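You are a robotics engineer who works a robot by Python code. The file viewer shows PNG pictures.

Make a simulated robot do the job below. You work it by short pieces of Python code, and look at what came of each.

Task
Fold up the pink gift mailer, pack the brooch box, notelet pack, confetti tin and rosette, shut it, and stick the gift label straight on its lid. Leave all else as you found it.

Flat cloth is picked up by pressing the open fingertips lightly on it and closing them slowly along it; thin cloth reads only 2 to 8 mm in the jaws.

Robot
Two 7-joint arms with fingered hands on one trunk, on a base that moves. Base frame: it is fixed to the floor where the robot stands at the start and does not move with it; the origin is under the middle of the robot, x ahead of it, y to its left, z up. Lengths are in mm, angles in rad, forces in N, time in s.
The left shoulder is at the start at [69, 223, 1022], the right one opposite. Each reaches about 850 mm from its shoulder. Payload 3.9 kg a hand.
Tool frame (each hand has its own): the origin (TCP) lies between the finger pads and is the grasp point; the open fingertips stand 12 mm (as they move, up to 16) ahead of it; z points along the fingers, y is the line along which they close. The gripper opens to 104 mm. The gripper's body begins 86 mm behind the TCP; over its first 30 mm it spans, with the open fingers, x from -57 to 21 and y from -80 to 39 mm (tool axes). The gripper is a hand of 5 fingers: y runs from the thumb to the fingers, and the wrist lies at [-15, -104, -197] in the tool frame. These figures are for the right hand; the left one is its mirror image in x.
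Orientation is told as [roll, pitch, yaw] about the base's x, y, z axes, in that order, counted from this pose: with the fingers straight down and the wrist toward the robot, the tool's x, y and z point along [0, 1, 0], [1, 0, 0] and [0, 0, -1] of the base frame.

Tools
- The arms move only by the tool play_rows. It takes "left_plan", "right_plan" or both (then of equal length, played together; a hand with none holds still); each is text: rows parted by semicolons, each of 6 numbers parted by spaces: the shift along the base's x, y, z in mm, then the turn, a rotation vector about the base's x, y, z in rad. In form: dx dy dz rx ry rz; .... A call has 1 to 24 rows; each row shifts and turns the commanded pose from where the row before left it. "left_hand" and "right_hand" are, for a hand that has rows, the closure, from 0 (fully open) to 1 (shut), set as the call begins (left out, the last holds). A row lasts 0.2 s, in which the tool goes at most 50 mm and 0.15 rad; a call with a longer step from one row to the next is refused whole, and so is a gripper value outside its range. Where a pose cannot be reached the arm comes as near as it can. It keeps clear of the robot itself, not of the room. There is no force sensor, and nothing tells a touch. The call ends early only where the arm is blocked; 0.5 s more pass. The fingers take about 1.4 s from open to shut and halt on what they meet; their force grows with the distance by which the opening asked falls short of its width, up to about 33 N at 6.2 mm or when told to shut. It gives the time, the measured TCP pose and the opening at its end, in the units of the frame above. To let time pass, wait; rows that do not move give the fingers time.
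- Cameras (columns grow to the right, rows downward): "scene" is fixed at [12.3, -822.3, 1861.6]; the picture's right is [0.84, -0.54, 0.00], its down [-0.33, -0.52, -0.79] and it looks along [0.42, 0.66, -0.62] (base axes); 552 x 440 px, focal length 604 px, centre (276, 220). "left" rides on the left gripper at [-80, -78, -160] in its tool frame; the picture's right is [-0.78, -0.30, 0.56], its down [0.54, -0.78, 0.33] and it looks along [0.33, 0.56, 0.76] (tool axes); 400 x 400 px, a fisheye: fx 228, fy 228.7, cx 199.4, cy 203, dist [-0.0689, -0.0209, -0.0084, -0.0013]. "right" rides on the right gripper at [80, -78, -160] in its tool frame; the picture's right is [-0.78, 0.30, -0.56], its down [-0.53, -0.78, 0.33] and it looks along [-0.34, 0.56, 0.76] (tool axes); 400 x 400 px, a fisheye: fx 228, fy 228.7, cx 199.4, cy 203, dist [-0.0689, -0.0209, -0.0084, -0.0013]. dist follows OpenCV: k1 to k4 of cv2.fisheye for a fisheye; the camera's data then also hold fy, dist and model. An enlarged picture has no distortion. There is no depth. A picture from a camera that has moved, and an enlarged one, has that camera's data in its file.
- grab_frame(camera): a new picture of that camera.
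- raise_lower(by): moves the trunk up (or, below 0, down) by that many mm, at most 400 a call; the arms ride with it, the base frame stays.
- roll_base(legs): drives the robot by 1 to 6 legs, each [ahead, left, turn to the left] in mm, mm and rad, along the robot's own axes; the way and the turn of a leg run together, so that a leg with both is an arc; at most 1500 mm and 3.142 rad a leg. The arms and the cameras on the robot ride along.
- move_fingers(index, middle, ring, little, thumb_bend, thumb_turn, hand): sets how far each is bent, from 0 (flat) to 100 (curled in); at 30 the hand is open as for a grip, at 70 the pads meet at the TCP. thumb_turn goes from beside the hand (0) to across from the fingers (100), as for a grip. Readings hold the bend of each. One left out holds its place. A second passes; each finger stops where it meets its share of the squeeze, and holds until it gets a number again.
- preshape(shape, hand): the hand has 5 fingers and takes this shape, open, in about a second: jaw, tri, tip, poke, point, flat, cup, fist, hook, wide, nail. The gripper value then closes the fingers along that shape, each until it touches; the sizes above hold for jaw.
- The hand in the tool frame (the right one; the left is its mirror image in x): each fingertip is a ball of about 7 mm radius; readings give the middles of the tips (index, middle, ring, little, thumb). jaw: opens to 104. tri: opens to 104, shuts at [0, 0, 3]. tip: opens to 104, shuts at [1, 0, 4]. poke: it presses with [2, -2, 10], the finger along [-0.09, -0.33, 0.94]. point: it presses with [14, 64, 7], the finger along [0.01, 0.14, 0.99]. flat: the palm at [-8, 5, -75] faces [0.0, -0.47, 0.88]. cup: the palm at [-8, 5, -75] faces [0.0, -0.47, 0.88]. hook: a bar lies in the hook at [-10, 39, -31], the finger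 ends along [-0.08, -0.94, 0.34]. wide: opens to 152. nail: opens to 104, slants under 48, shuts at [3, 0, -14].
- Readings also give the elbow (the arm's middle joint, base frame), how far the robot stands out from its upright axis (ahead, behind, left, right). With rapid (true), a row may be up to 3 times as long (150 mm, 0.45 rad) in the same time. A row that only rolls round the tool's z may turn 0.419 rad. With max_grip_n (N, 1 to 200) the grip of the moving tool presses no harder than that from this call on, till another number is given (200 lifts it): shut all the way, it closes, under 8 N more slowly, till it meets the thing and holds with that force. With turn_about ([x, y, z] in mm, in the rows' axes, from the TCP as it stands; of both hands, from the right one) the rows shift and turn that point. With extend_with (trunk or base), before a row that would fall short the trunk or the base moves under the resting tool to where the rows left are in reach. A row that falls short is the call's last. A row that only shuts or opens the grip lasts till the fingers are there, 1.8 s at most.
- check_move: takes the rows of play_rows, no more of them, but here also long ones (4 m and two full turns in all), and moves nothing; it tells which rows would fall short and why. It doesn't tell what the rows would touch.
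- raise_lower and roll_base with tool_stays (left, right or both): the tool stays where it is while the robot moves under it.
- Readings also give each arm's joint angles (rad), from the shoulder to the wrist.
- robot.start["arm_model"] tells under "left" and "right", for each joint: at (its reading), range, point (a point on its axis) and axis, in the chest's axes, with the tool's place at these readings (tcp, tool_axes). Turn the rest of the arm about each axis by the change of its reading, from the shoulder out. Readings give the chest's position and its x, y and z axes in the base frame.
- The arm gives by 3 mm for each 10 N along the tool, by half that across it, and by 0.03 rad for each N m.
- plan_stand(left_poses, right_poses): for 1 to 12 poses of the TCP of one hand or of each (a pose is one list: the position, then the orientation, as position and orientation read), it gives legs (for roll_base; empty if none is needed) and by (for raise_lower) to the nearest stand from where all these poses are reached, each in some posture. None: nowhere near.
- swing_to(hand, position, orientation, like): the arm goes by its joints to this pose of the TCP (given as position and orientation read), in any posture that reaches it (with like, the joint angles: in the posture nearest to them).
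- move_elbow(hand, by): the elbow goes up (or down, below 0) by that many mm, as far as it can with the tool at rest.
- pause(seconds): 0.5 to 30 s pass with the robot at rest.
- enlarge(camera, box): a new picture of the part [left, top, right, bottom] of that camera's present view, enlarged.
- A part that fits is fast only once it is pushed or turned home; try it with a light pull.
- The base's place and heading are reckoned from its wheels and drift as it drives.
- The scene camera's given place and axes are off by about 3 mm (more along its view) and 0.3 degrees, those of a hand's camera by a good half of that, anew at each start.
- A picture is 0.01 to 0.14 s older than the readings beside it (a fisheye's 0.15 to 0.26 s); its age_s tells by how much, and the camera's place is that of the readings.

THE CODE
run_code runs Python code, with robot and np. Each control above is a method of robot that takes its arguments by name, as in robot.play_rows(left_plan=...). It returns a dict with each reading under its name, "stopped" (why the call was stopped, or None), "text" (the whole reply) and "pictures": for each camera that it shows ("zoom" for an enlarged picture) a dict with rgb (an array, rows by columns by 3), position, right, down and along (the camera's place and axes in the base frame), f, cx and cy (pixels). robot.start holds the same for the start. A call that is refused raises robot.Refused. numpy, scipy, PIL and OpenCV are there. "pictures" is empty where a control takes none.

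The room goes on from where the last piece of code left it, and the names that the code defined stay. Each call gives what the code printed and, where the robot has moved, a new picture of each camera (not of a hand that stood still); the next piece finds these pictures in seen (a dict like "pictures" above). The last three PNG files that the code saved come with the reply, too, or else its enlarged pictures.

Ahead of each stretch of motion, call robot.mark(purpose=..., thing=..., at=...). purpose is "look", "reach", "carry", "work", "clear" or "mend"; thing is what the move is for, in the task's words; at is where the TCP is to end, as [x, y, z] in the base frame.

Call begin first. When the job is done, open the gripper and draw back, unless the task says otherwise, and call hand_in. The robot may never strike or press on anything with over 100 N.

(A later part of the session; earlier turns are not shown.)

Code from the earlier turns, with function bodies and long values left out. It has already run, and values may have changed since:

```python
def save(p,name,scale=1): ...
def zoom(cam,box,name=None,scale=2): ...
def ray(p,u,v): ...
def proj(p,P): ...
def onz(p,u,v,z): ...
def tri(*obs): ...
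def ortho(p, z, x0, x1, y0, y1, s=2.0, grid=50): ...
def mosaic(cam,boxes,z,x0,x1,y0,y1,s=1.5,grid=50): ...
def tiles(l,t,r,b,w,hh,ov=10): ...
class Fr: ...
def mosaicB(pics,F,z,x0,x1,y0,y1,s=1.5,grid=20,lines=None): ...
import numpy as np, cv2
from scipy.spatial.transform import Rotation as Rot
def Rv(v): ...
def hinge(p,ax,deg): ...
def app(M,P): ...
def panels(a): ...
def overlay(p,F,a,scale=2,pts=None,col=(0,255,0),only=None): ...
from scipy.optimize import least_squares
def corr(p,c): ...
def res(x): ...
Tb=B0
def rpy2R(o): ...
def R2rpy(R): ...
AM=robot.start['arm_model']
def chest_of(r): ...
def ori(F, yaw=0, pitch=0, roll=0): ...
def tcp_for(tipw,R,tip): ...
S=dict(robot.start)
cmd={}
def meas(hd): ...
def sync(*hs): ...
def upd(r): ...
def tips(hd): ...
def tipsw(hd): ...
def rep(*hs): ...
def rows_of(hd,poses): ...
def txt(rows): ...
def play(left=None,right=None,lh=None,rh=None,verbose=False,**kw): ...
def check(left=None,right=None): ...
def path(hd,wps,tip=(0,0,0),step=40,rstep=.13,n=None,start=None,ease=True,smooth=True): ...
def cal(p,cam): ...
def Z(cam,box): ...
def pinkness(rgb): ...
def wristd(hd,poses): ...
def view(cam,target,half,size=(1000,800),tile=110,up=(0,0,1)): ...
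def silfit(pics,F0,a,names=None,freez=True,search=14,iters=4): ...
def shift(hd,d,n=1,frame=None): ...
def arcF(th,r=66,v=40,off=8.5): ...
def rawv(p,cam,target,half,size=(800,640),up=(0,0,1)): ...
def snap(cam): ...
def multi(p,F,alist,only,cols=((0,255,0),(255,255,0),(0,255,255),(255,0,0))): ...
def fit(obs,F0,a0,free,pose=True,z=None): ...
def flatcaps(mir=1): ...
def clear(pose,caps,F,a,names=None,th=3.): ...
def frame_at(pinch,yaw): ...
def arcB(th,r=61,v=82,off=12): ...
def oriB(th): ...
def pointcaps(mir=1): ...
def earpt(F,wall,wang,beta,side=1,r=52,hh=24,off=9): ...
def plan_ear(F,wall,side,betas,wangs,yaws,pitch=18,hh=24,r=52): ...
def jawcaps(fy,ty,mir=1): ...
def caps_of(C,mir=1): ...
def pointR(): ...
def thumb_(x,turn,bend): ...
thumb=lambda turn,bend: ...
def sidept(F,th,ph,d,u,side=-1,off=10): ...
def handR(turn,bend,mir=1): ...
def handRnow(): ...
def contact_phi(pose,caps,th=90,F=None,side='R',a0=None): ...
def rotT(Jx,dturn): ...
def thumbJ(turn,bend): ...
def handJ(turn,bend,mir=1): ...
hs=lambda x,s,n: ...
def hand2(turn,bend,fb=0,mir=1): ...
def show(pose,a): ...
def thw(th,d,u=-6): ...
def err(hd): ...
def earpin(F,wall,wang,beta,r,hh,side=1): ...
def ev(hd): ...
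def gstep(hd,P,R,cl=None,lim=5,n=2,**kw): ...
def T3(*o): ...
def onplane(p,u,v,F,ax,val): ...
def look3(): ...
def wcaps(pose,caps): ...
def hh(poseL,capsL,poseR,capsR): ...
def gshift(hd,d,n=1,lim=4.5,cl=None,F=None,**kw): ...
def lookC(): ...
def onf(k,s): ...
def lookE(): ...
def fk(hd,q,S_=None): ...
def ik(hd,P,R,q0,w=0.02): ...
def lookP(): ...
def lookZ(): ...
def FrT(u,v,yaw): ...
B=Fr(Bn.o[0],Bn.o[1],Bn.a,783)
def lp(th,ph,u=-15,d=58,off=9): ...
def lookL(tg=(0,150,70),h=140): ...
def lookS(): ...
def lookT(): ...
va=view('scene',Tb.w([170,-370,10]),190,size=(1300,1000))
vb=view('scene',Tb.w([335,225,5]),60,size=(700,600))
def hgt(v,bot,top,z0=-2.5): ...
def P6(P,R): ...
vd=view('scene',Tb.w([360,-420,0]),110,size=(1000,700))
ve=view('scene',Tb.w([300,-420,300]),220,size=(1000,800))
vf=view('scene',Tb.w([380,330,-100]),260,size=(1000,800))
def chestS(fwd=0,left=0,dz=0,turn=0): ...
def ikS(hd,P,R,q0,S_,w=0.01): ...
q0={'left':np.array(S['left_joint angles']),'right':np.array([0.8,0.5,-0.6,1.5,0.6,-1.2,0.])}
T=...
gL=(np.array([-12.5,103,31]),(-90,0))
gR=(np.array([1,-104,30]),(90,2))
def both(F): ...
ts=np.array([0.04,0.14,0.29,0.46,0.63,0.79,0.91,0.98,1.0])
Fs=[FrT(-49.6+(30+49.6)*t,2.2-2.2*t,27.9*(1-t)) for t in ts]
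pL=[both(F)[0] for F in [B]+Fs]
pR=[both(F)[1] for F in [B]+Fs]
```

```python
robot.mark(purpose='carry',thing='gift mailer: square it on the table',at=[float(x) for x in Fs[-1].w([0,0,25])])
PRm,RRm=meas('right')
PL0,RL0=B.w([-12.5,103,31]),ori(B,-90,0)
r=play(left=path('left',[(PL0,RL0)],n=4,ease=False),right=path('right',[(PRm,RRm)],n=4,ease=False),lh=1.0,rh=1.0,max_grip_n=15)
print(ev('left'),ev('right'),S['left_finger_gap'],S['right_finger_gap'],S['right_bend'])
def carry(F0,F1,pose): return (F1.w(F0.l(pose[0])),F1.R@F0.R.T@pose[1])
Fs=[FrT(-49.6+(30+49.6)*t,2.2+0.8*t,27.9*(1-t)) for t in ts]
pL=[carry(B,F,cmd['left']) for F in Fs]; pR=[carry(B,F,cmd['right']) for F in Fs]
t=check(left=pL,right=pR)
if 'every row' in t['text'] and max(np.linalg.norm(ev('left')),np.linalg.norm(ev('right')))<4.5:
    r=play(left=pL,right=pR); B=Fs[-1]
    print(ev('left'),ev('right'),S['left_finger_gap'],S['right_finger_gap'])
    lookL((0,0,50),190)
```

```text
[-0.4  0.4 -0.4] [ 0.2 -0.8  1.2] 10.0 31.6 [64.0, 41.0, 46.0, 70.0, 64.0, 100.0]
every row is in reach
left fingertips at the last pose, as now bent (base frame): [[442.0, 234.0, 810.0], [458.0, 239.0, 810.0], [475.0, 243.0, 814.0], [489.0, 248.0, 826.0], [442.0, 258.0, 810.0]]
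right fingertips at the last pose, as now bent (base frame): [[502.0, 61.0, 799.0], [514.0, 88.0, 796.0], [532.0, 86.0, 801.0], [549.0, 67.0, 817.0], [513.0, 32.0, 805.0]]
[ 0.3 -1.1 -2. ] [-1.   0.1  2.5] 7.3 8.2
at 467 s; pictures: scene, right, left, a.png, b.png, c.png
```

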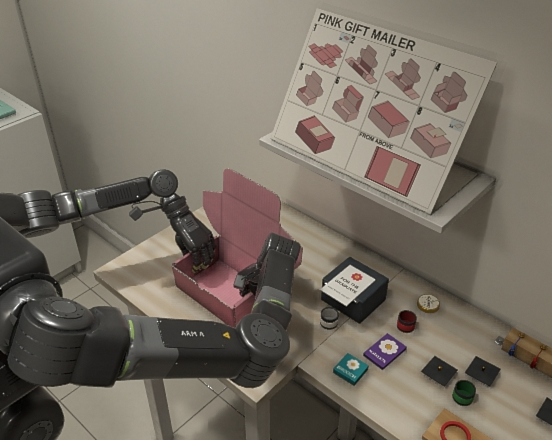

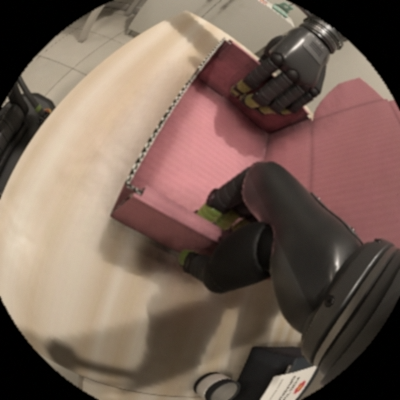

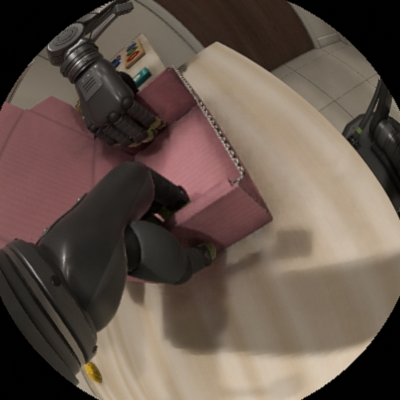

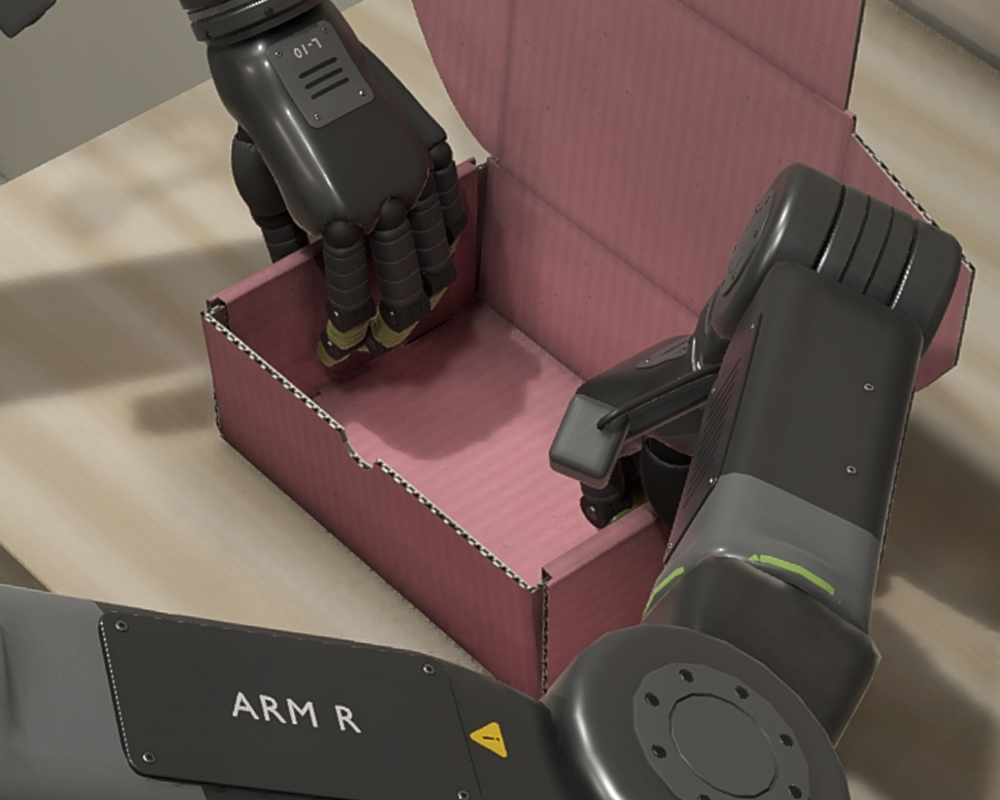

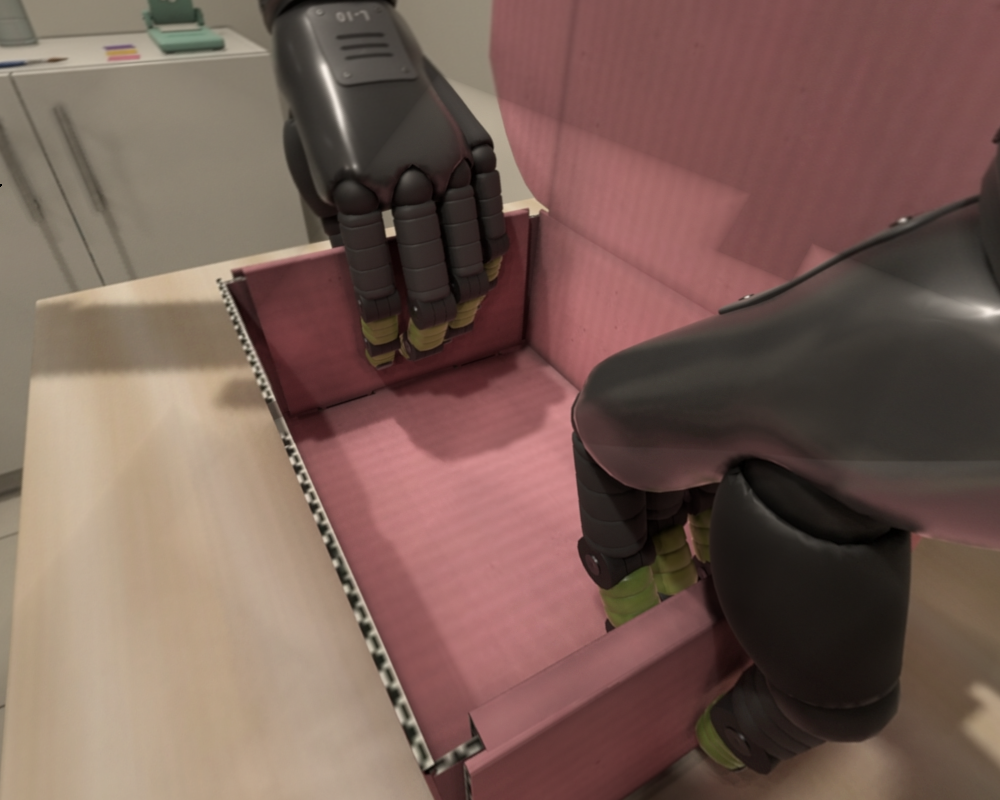

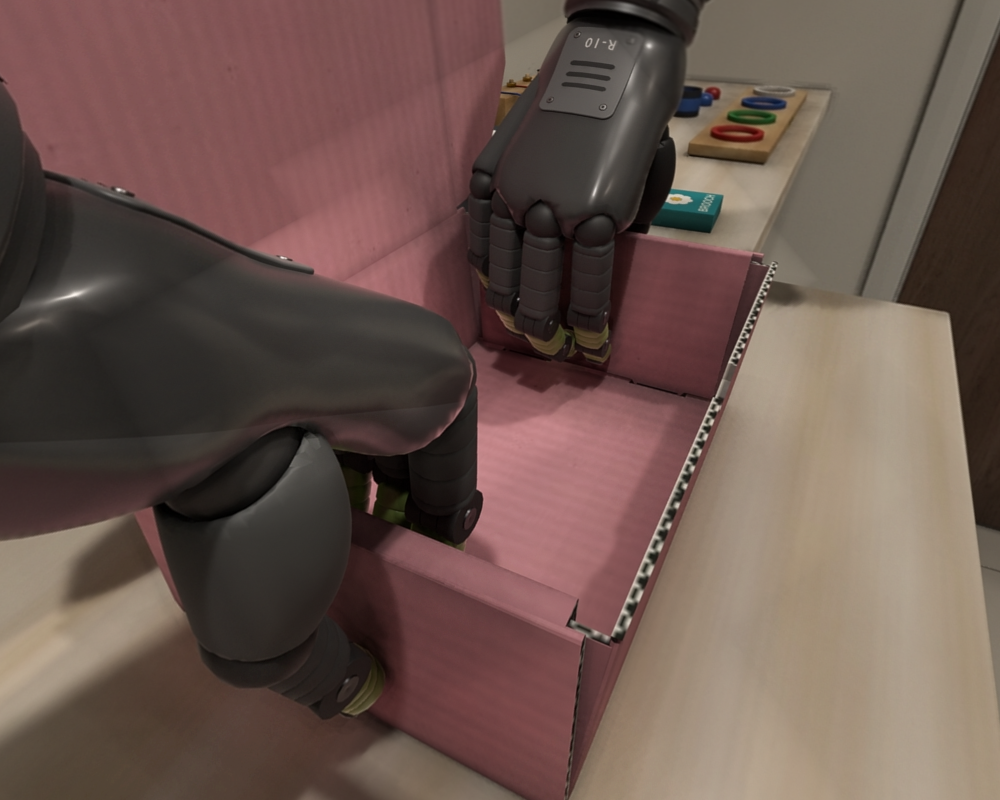

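```python
robot.mark(purpose='reach',thing='brooch box',at=[float(x) for x in Tb.w([47,-372,10])])
PL,RL=cmd['left']; PR,RR=cmd['right']
print(Tb.l(PL),Tb.l(PR))
pL=path('left',[(PL+[0,0,72],RL),(Tb.w([5,170,130]),ori(Tb,-80,0)),(Tb.w([-10,250,145]),ori(Tb,-60,0))],n=15)
pR=path('right',[(PR+[0,0,84],ori(Tb,88,3)),(Tb.w([15,-215,115]),ori(Tb,55,0)),(Tb.w([42,-350,85]),ori(Tb,10,0)),(Tb.w([47,-372,60]),ori(Tb,3.4,0))],n=15)
print(len(pL),len(pR)); 
n=max(len(pL),len(pR)); 
for P,R in pR: print(Tb.l(P).round(0),end=' ')
t=check(left=pL,right=pR)
if 'every row' in t['text']:
    play(left=[cmd['left']]*2,right=[cmd['right']]*2,lh=0.66,rh=0.62,max_grip_n=200)
    print(S['left_finger_gap'],S['right_finger_gap'])
    r=play(left=pL[:5],right=pR[:5]); print(Tb.l(cmd['right'][0]),ev('left'),ev('right'))
    r=play(left=pL[5:],right=pR[5:],rh=0.27)
    print(ev('left'),ev('right'))
    v1=view('scene',Tb.w([30,0,60]),190); save(v1['rgb'],'a.png')
    v3=view('right',Tb.w([80,-385,5]),110); save(v3['rgb'],'b.png')
    v2=view('left',Tb.w([30,0,40]),170); save(v2['rgb'],'c.png')
```

```text
[ 17.5 106.   32. ] [  28.3 -106.2   22.4]
15 15
[  28. -106.   48.] [  28. -106.   93.] [  28. -107.  108.] [  26. -122.  111.] [  22. -148.  113.] [  18. -179.  114.] [  15. -208.  115.] [  15. -230.  115.] [  17. -251.  113.] [  22. -273.  110.] [  27. -294.  105.] [  33. -315.   98.] [  39. -337.   90.] [  44. -360.   76.] [  47. -372.   60.] every row is in reach
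left fingertips at the last pose, as now bent (base frame): [[385.0, 369.0, 923.0], [397.0, 381.0, 923.0], [409.0, 391.0, 927.0], [419.0, 403.0, 939.0], [375.0, 387.0, 925.0]]
right fingertips at the last pose, as now bent (base frame): [[602.0, -195.0, 840.0], [610.0, -210.0, 839.0], [615.0, -226.0, 843.0], [619.0, -240.0, 856.0], [586.0, -207.0, 841.0]]
35.6 36.7
[  22.1 -148.1  113. ] [-1.6 -2.2 -1.5] [ 1.9 -1.5  1.4]
[-0.3 -0.3  0.6] [ 1.2  0.2 -0.2]
at 474 s; pictures: scene, right, left, a.png, b.png, c.png
```

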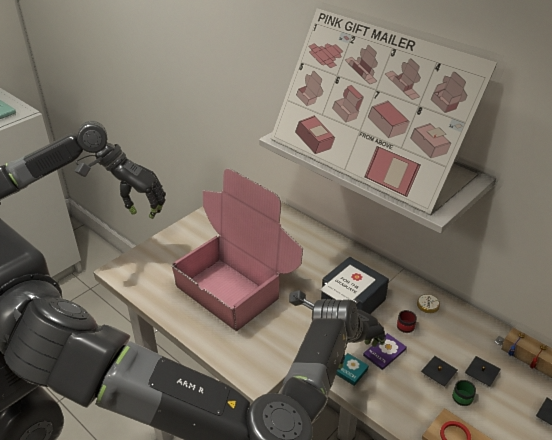

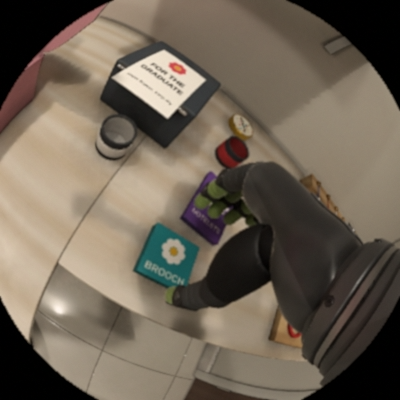

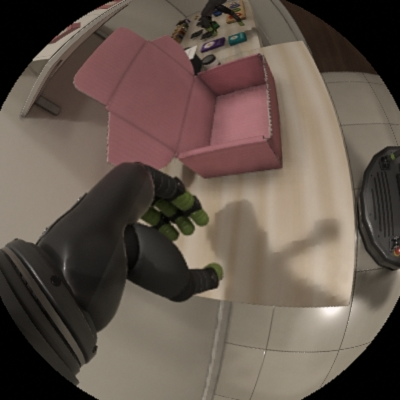

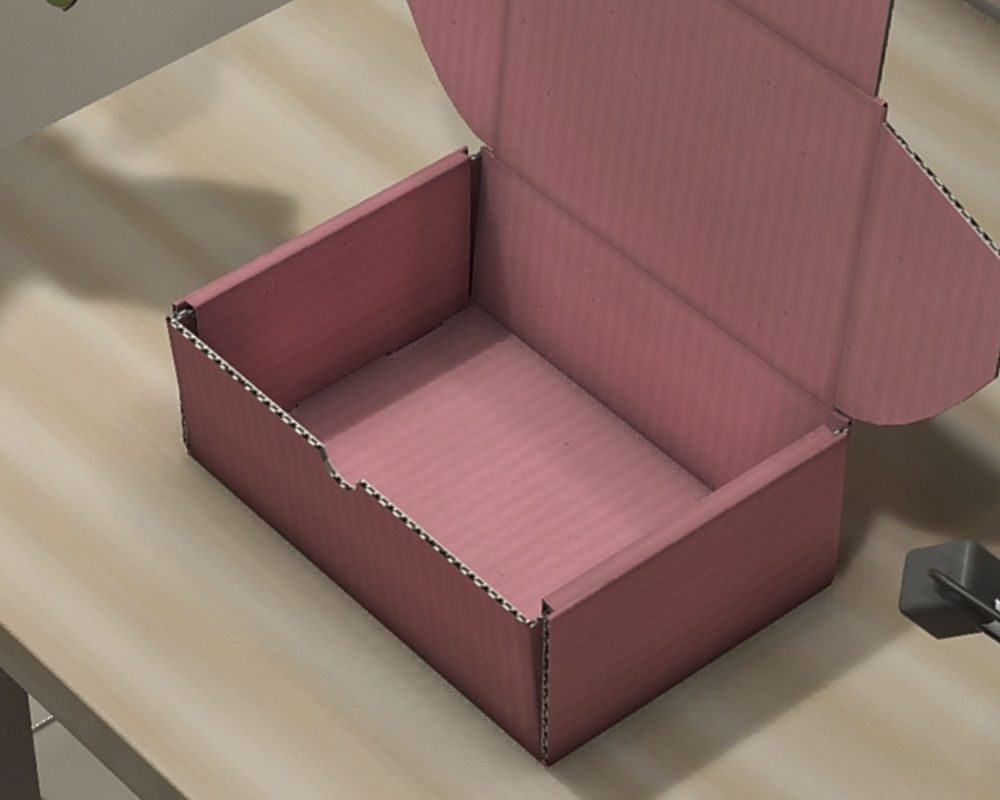

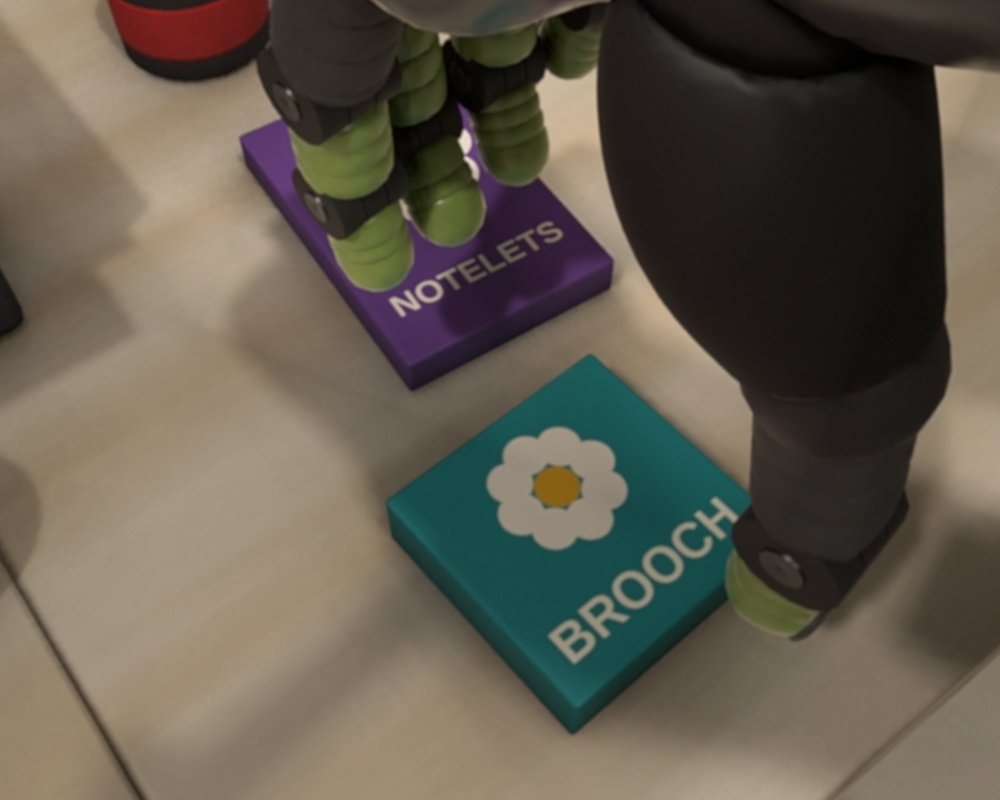

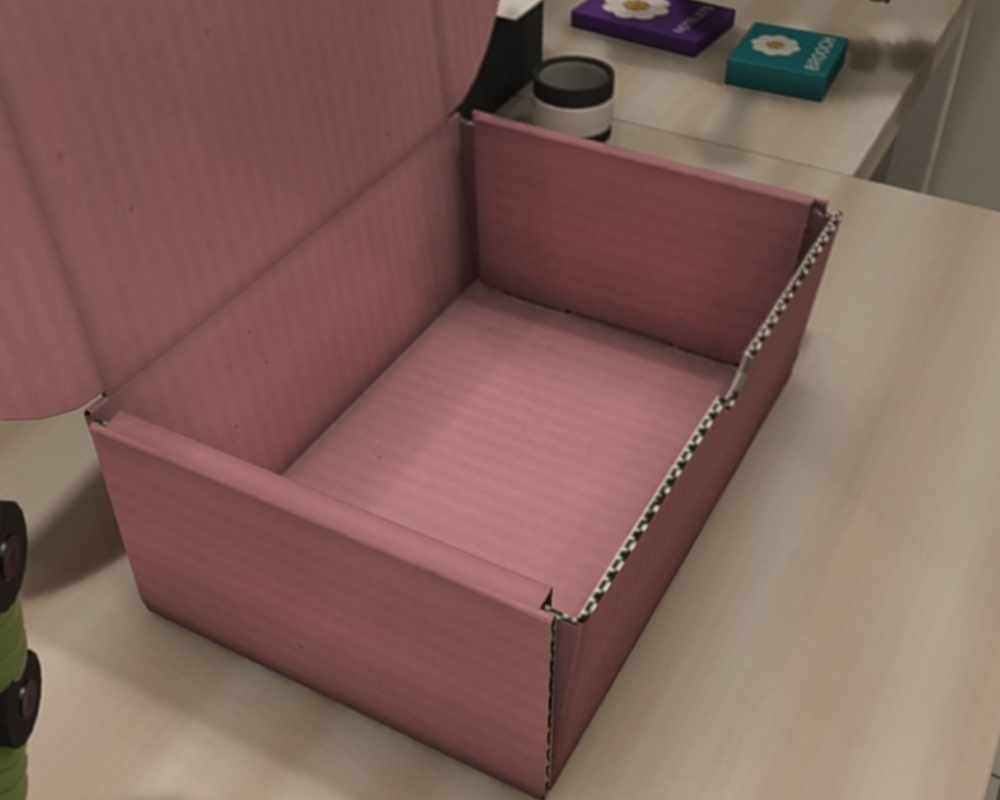

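```python
def T3b(*o):
    p,e=T3(*o); return Tb.l(B.w(p)).round(1),e
print('brooch',T3b((va,413,693),(v3,388,501)),T3b((va,591,757),(v3,590,353)),T3b((va,324,836),(v3,573,708)),T3b((va,326,866),(v3,573,735)))
print([onplane(v3,*p,Tb,2,11).tolist() for p in [(388,501),(590,353),(573,708)]])
print('note',T3b((va,693,483),(v3,240,136)),T3b((va,700,750),(v3,612,260)),T3b((va,536,672),(v3,410,362)),T3b((va,537,690),(v3,412,390)))
print([onplane(v3,*p,Tb,2,6).tolist() for p in [(240,136),(612,260),(410,362)]])
print('box front top L',T3b((v1,167,319),(v2,581,620)),'R',T3b((v1,535,625),(v2,840,213)))
print('outer top FL',T3b((v1,173,306),(v2,553,614)),'FR',T3b((v1,548,616),(v2,827,201)))
print('bottom',onplane(v1,187,453,Tb,2,-2.5),onplane(v1,547,766,Tb,2,-2.5),onplane(v1,833,584,Tb,2,-2.5),onplane(v2,146,606,Tb,2,-3),onplane(v2,545,798,Tb,2,-3))
print('back top L',T3b((v1,488,148),(v2,95,401)),'R',T3b((v1,843,416),(v2,457,114)))
print('inner floor BL',onplane(v1,470,303,Tb,2,0),'BR',onplane(v2,478,278,Tb,2,-1))
```

```text
brooch (array([  68.4, -348.1,   17.4]), array([0.4, 0.4])) (array([  71.9, -402.9,   16.7]), array([0.3, 0.3])) (array([  14.4, -350.8,   15.5]), array([0.2, 0.2])) (array([  13.6, -350.9,    2.9]), array([0.4, 0.4]))
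[[71.2, -349.6, 11.0], [74.6, -405.8, 11.0], [15.2, -351.9, 11.0]]
note (array([ 179.5, -379.1,   12.1]), array([0.5, 0.5])) (array([  91.8, -426.7,   11.7]), array([0.3, 0.3])) (array([  95.9, -372.7,   11.9]), array([0.2, 0.2])) (array([  96.1, -372.3,    2.4]), array([0.5, 0.5]))
[[185.1, -381.5, 6.0], [94.9, -430.2, 6.0], [99.9, -374.9, 6.0]]
box front top L (array([-47.8, 103.1,  78. ]), array([1., 1.])) R (array([ -49.1, -109.5,   77.6]), array([0.3, 0.3]))
outer top FL (array([-42.1, 106.1,  79.7]), array([1.5, 1.5])) FR (array([ -43.8, -110.9,   80. ]), array([0.1, 0.1]))
bottom [-40.6 108.5  -2.5] [ -41.9 -109.1   -2.5] [ 102.5 -111.6   -2.5] [107.3 102.5  -3. ] [-39.8 103.8  -3. ]
back top L (array([109. ,  97.9,  80.7]), array([0.6, 0.6])) R (array([ 106.2, -106.3,   80.4]), array([0., 0.]))
inner floor BL [100.7 100.4   0. ] BR [ 101.1 -112.6   -1. ]
at 474 s; pictures: none, as the robot has not moved
```

```python
B=FrT(31,-1.5,-0.4)
Rg=ori(Tb,3,0)
r=play(right=path('right',[(Tb.w([43.5,-375,35]),Rg),(Tb.w([43.5,-375,11.5]),Rg)],n=4),rh=0.34)
print(ev('right'),S['right_finger_gap'],Tb.l(tipsw('right')).round(1).tolist())
v3=view('right',Tb.w([50,-378,5]),70); save(v3['rgb'],'b.png')
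v2=view('left',Tb.w([50,-378,5]),70); save(v2['rgb'],'c.png')
```

```text
[-0.2 -0.6  1.5] 69.4 [[84.5, -368.3, 8.9], [85.6, -383.9, 9.1], [87.2, -401.2, 12.3], [87.6, -416.6, 26.7], [2.1, -377.4, 11.0]]
at 475 s; pictures: scene, right, b.png, c.png
```

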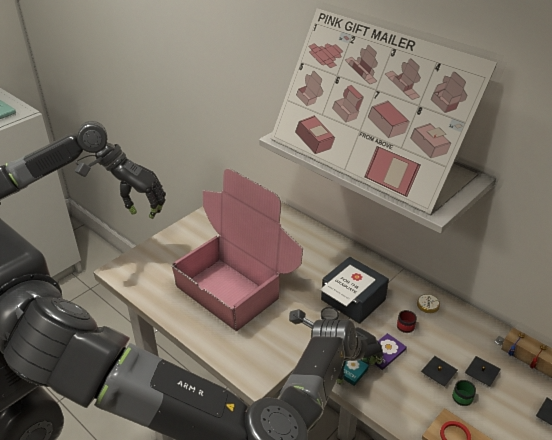

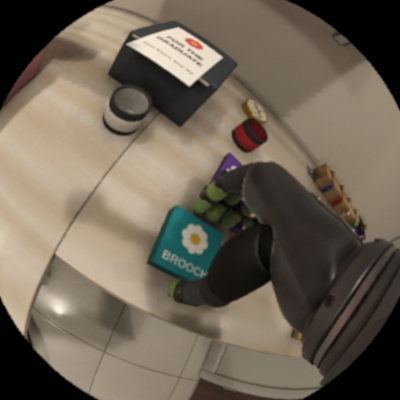

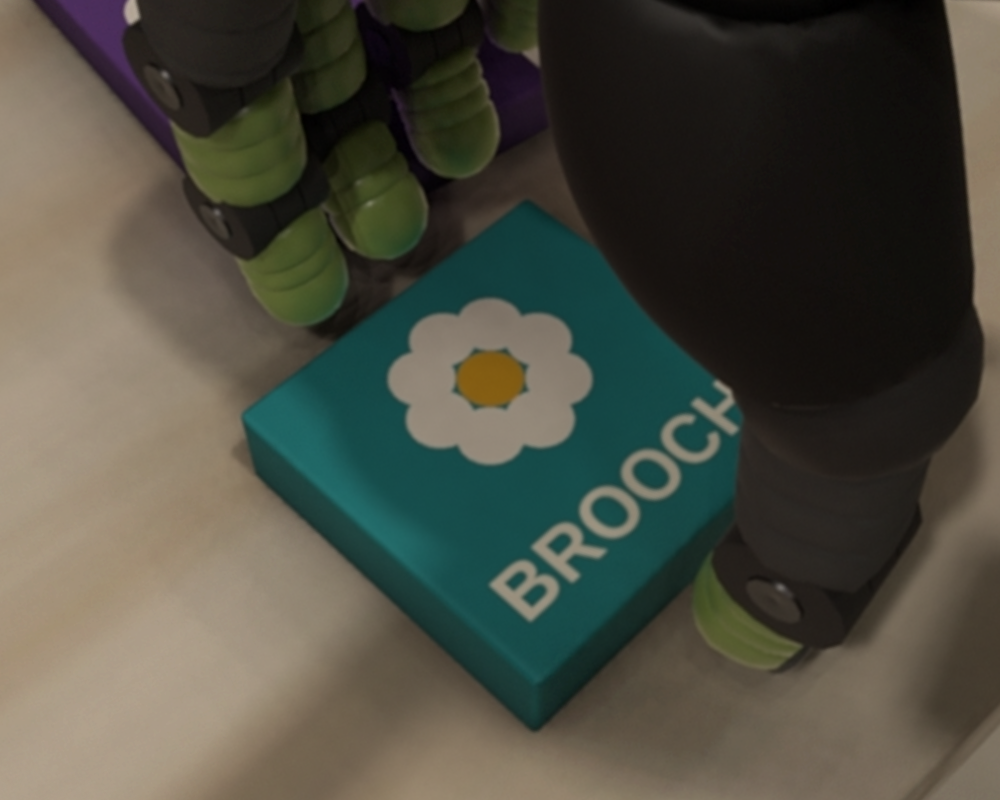

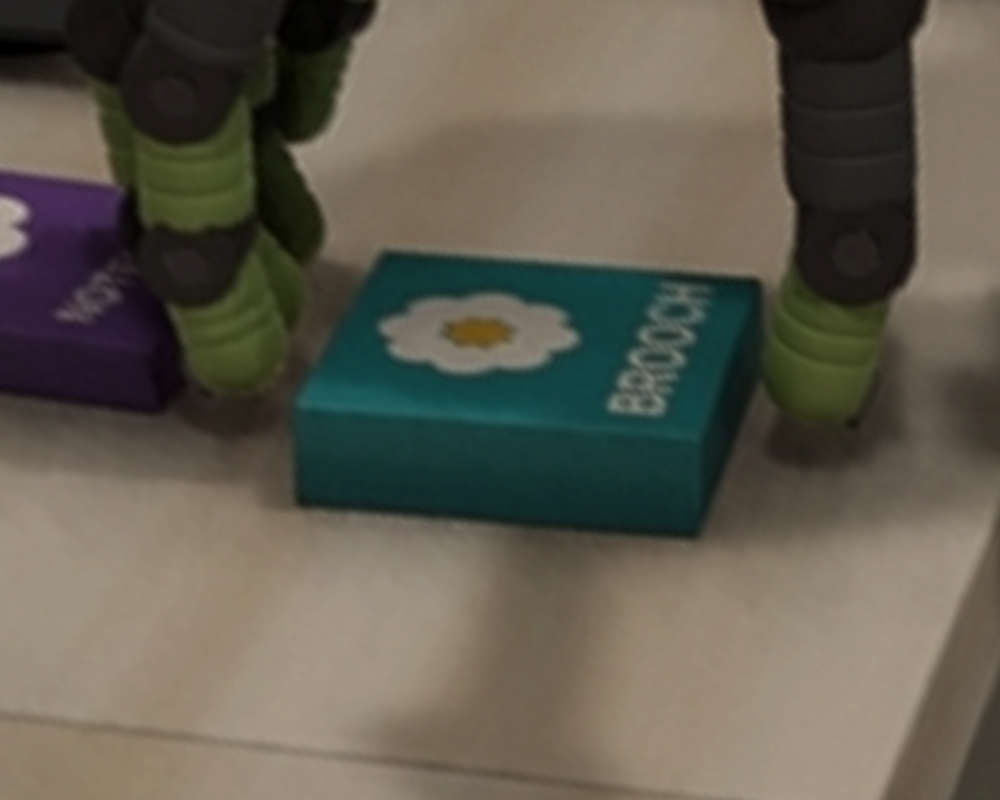

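```python
r=play(right=path('right',[(Tb.w([44,-375,9]),Rg)],n=3,ease=False),rh=1.0,max_grip_n=10)
print(ev('right'),S['right_finger_gap'],Tb.l(tipsw('right')).round(1).tolist())
zg=Tb.l(meas('right')[0])[2]; print(zg)
if 48<S['right_finger_gap']<60:
    robot.mark(purpose='carry',thing='brooch box',at=[float(x) for x in B.w([4,44,zg+3])])
    pl=path('right',[(Tb.w([43,-372,45]),Rg),(Tb.w([35,-290,95]),Rg),(Tb.w([28,-150,115]),ori(B,0,0)),(B.w([-2,0,115]),ori(B,0,0)),(B.w([0,44,95]),ori(B,0,0))],step=42)
    t=check(right=pl)
    if 'every row' in t['text']:
        r=play(right=pl); print(ev('right'),S['right_finger_gap'])
        lookL((0,30,70),150)
```

```text
[-0.3 -1.1  1.6] 49.9 [[73.9, -368.5, 6.2], [75.4, -386.2, 6.9], [75.8, -402.7, 10.9], [73.2, -416.4, 23.0], [9.1, -376.8, 7.5]]
10.600000000000023
every row is in reach
right fingertips at the last pose, as now bent (base frame): [[502.0, 206.0, 875.0], [507.0, 190.0, 875.0], [511.0, 174.0, 880.0], [511.0, 159.0, 892.0], [440.0, 185.0, 876.0]]
[-2.2  0.4  0.7] 49.3
at 481 s; pictures: scene, right, a.png, b.png, c.png
```

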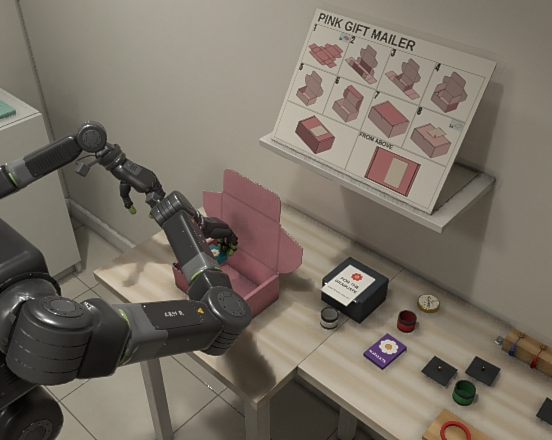

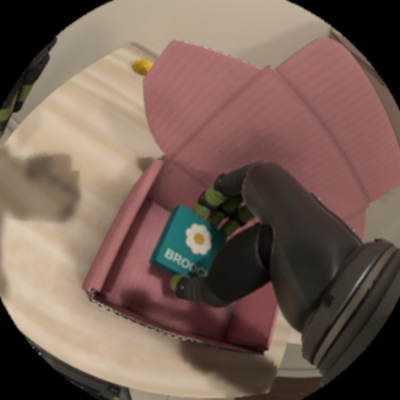

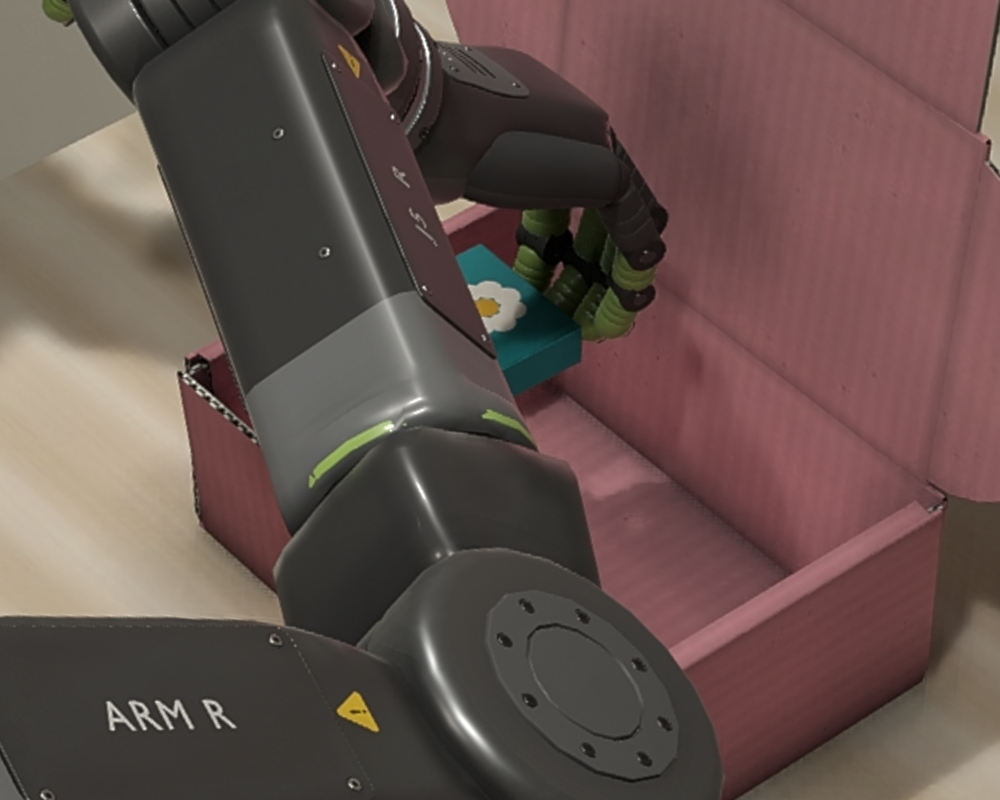

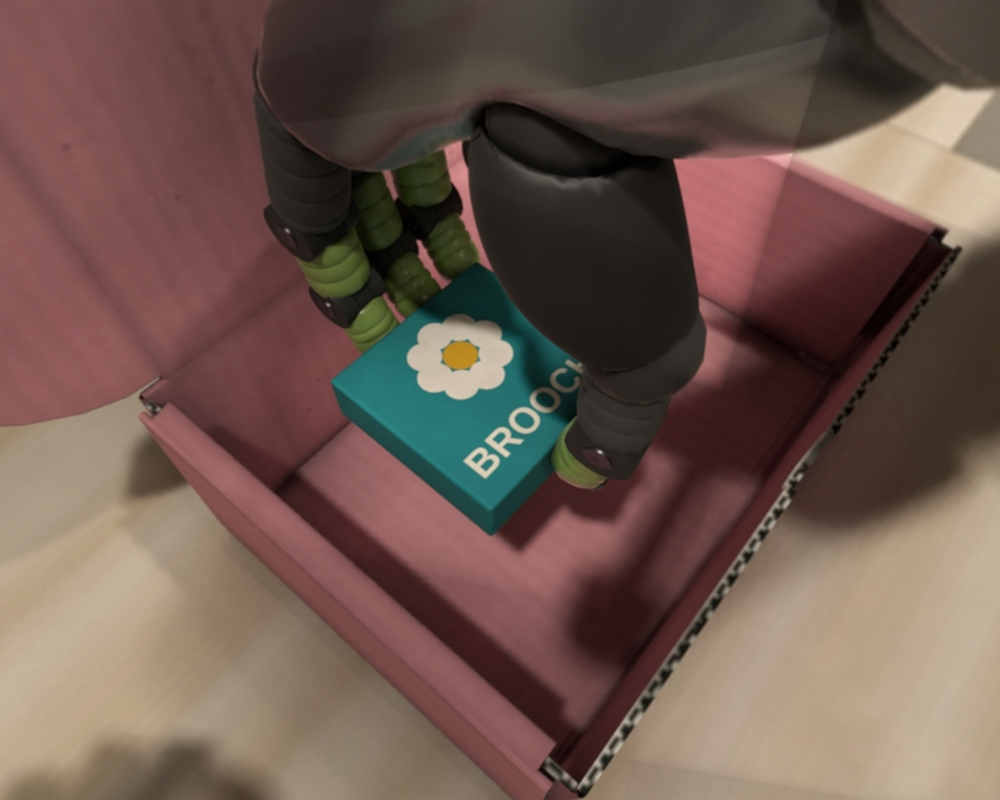

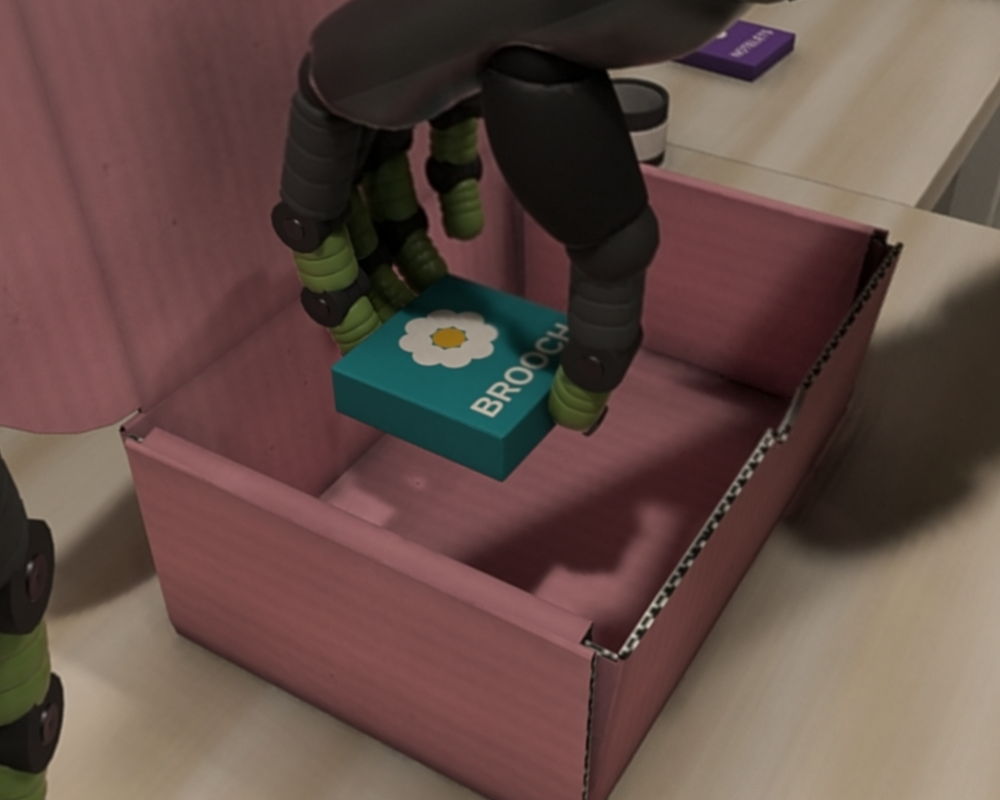

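```python
Rb=ori(B,0,0)
r=play(right=path('right',[(B.w([7,47,50]),Rb),(B.w([8,47,13.0]),Rb)],n=6))
print(ev('right'),S['right_finger_gap'],B.l(meas('right')[0]))
v2=view('left',B.w([0,30,20]),120); save(v2['rgb'],'c.png')
v3=view('right',B.w([0,30,20]),110); save(v3['rgb'],'b.png')
```

```text
[0.6 0.3 3. ] 49.3 [ 8.5 47.3 16. ]
at 483 s; pictures: scene, right, c.png, b.png
```

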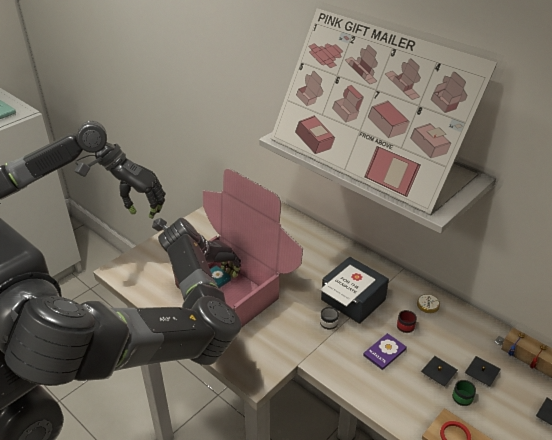

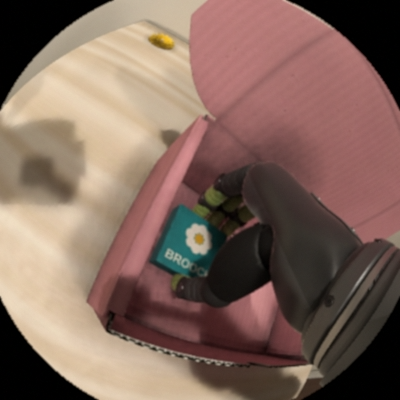

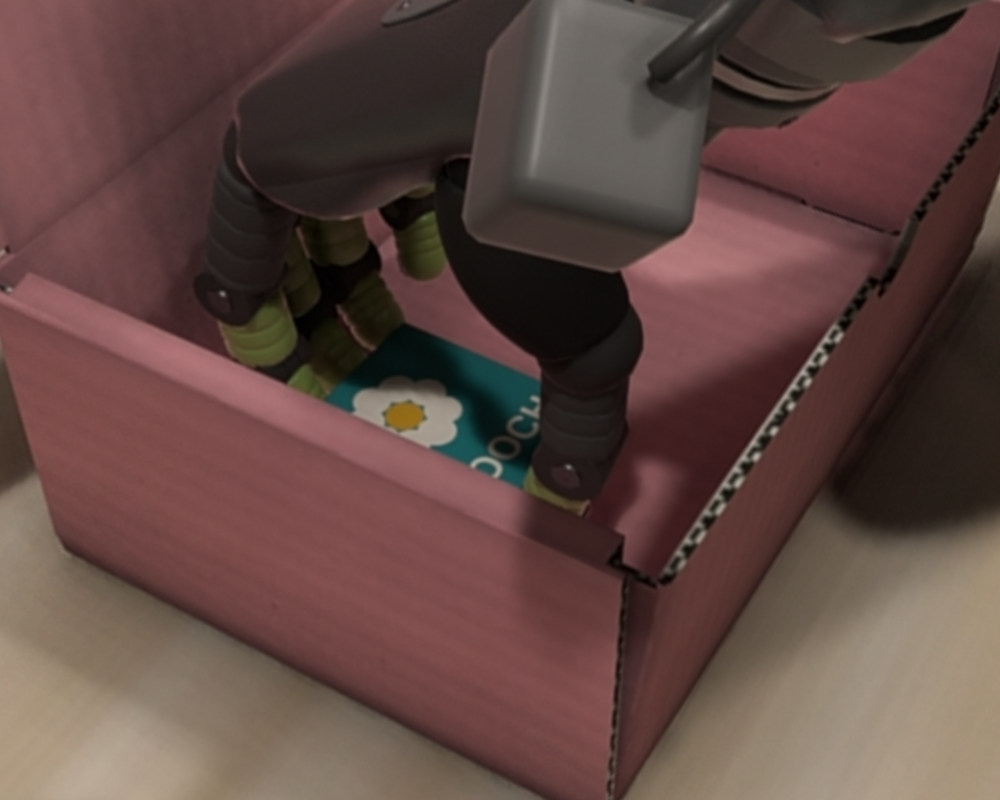

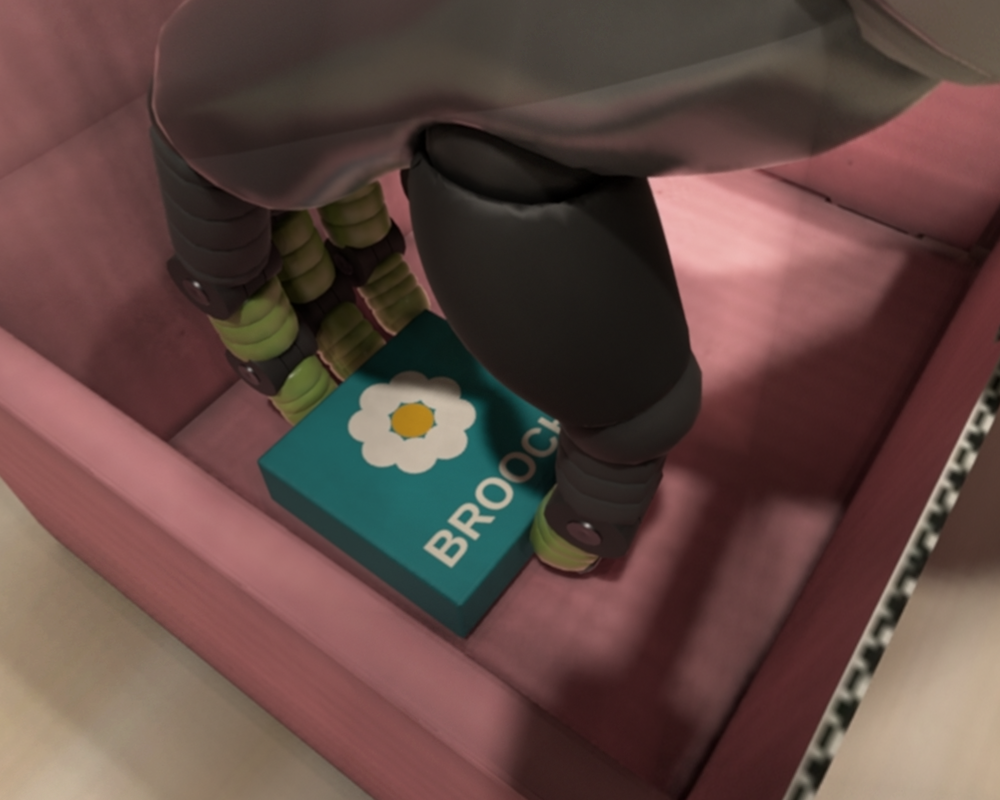

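```python
r=play(right=path('right',[(B.w([8,47,11.0]),Rb)],n=1,ease=False)); print(ev('right'))
robot.mark(purpose='clear',thing='brooch box',at=[float(x) for x in B.w([6,47,105])])
r=play(right=[cmd['right']],rh=0.40); print(S['right_finger_gap'],ev('right'))
pl=path('right',[(B.w([6,47,60]),Rb),(B.w([2,35,105]),Rb),(Tb.w([15,-120,120]),ori(Tb,15,0)),(Tb.w([-10,-300,118]),ori(Tb,60,0)),(Tb.w([-22,-408,115]),ori(Tb,86,0))],step=44)
print(len(pl),wristd('right',pl)); t=check(right=pl)
if 'every row' in t['text']:
    k=4; r=play(right=pl[:k]); print(Tb.l(cmd['right'][0]))
    v2=view('left',B.w([0,0,20]),150); save(v2['rgb'],'c.png')
    robot.mark(purpose='reach',thing='notelet pack',at=[float(x) for x in Tb.w([140,-401,9])])
    r=play(right=pl[k:],rh=0.28); print(ev('right'))
    v1=view('scene',B.w([0,0,40]),170); save(v1['rgb'],'a.png')
```

```text
[0.  0.2 2. ]
61.4 [-0.1 -0.   2. ]
17 [528, 511, 491, 468, 444, 427, 421, 422, 428, 438, 452, 469, 488, 510, 532, 555, 567]
every row is in reach
right fingertips at the last pose, as now bent (base frame): [[528.0, -220.0, 894.0], [544.0, -216.0, 895.0], [561.0, -213.0, 899.0], [574.0, -209.0, 911.0], [548.0, -295.0, 895.0]]
[ 27.5  -4.5 114. ]
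[-0.2  0.1  1.1]
at 490 s; pictures: scene, right, c.png, a.png
```

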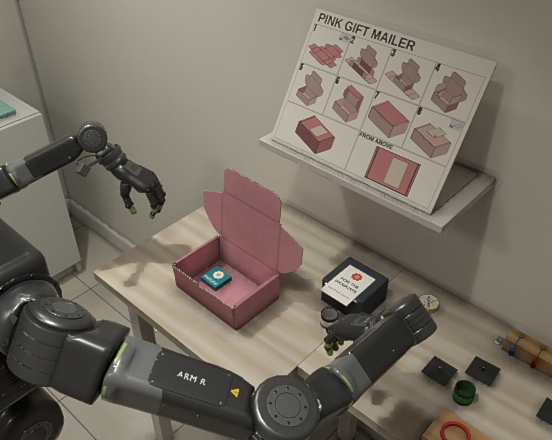

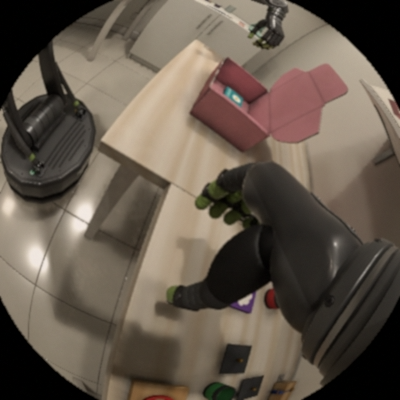

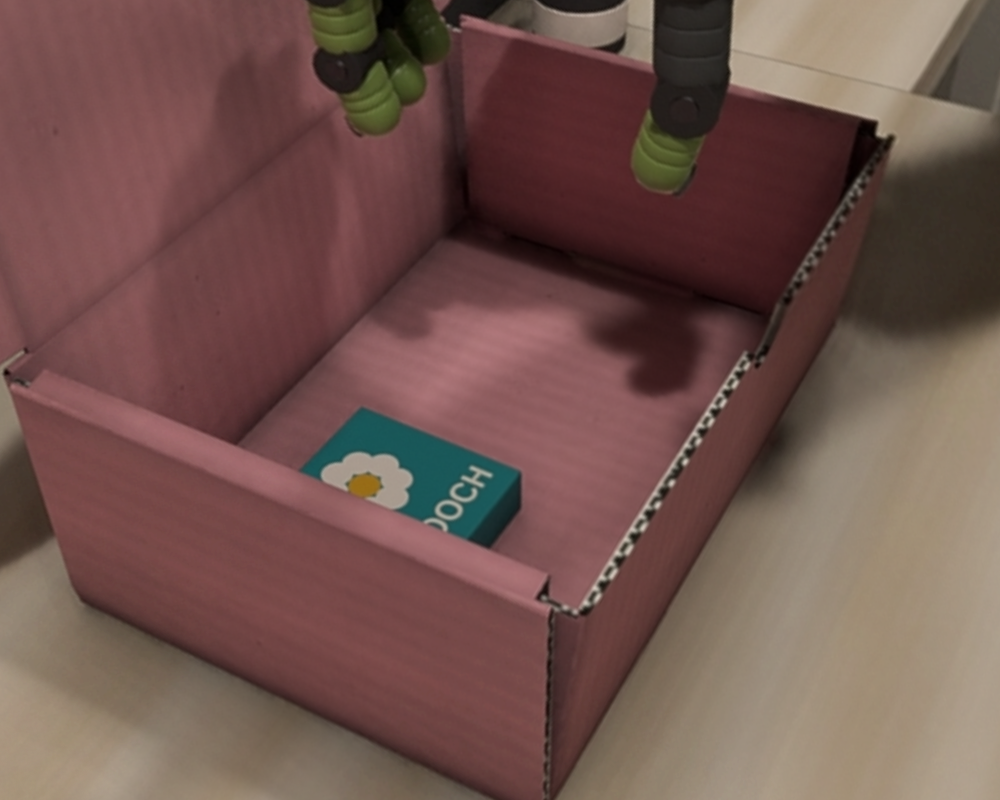

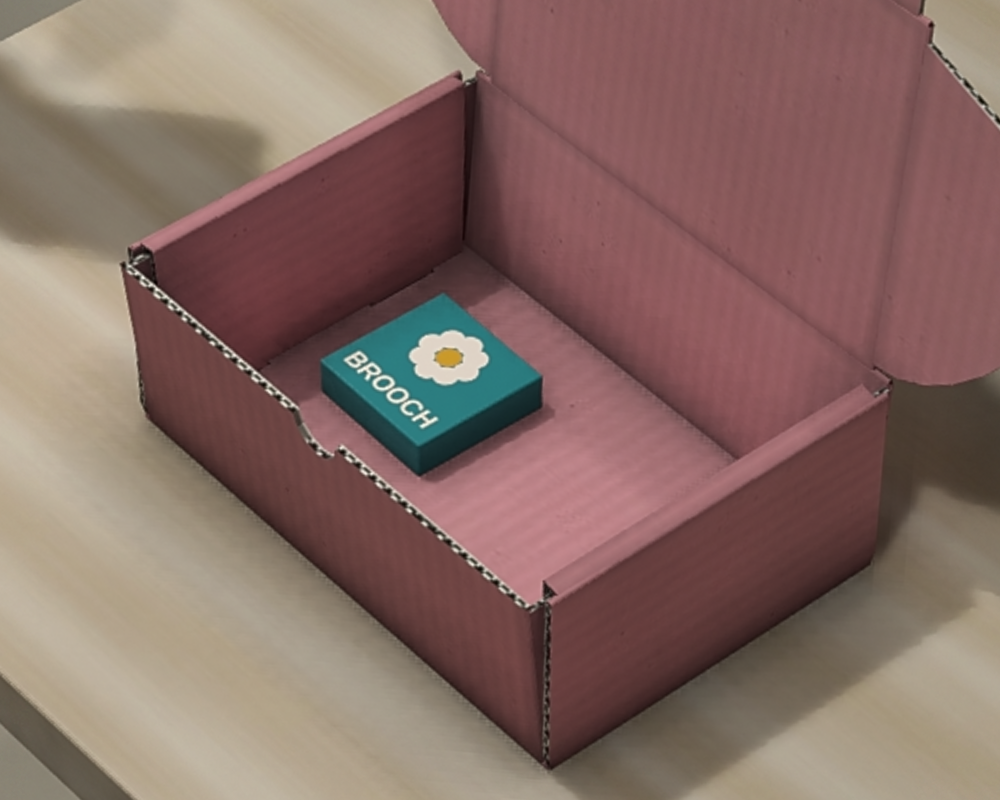

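```python
r=upd(robot.raise_lower(by=-50)); print(r.get('stopped'),S['chest position'],S['trunk travel left (down, up)']); sync(); print(Tb.l(cmd['right'][0]),Tb.l(cmd['left'][0]))
r=upd(robot.roll_base(legs=[[160,7,0]])); print(r.get('stopped'),S['robot x, y, heading'],S['stands out']); sync(); print(Tb.l(cmd['right'][0]),Tb.l(cmd['left'][0]))
rep('left','right')
v3=view('right',Tb.w([140,-401,5]),110); save(v3['rgb'],'b.png')
v2=view('left',Tb.w([30,0,40]),190); save(v2['rgb'],'c.png')
```

```text
None [-42.5, 10.0, 1162.8] [-280.0, 111.0]
[ -22.8 -409.    67.2] [-10.6 249.2  96.1]
None [132.6, 63.5, 0.265] [560.0, 379.0, 531.0, 569.0]
[ 140.  -402.3   65.1] [152.9 254.5  93.7]
left TCP(T) [152.9 254.5  93.7] err [0. 0. 0.] rot mrad [0. 0. 0.] gap 35.6 q [0.7, 0.8, -0.49, 1.68, 1.35, -1.36, -0.59] elbow [-154.8  461.4  201.3]
    tips(T) [[161.5, 230.9, 89.9], [174.5, 237.9, 89.4], [189.6, 244.8, 93.3], [202.9, 252.2, 105.9], [140.9, 276.2, 90.6]] bend [56.0, 57.0, 56.0, 57.0, 56.0, 100.0]
right TCP(T) [ 140.  -402.3   65.1] err [0. 0. 0.] rot mrad [0. 0. 0.] gap 73.9 q [0.79, 0.89, -0.44, 1.13, 1.6, -1.68, -1.51] elbow [-154.  -464.4  237.7]
    tips(T) [[137.3, -357.8, 61.0], [154.9, -359.3, 60.9], [171.3, -359.7, 65.3], [184.9, -363.0, 78.4], [136.4, -447.0, 62.4]] bend [42.0, 42.0, 41.0, 44.0, 42.0, 99.0]
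at 493 s; pictures: scene, right, left, b.png, c.png
```

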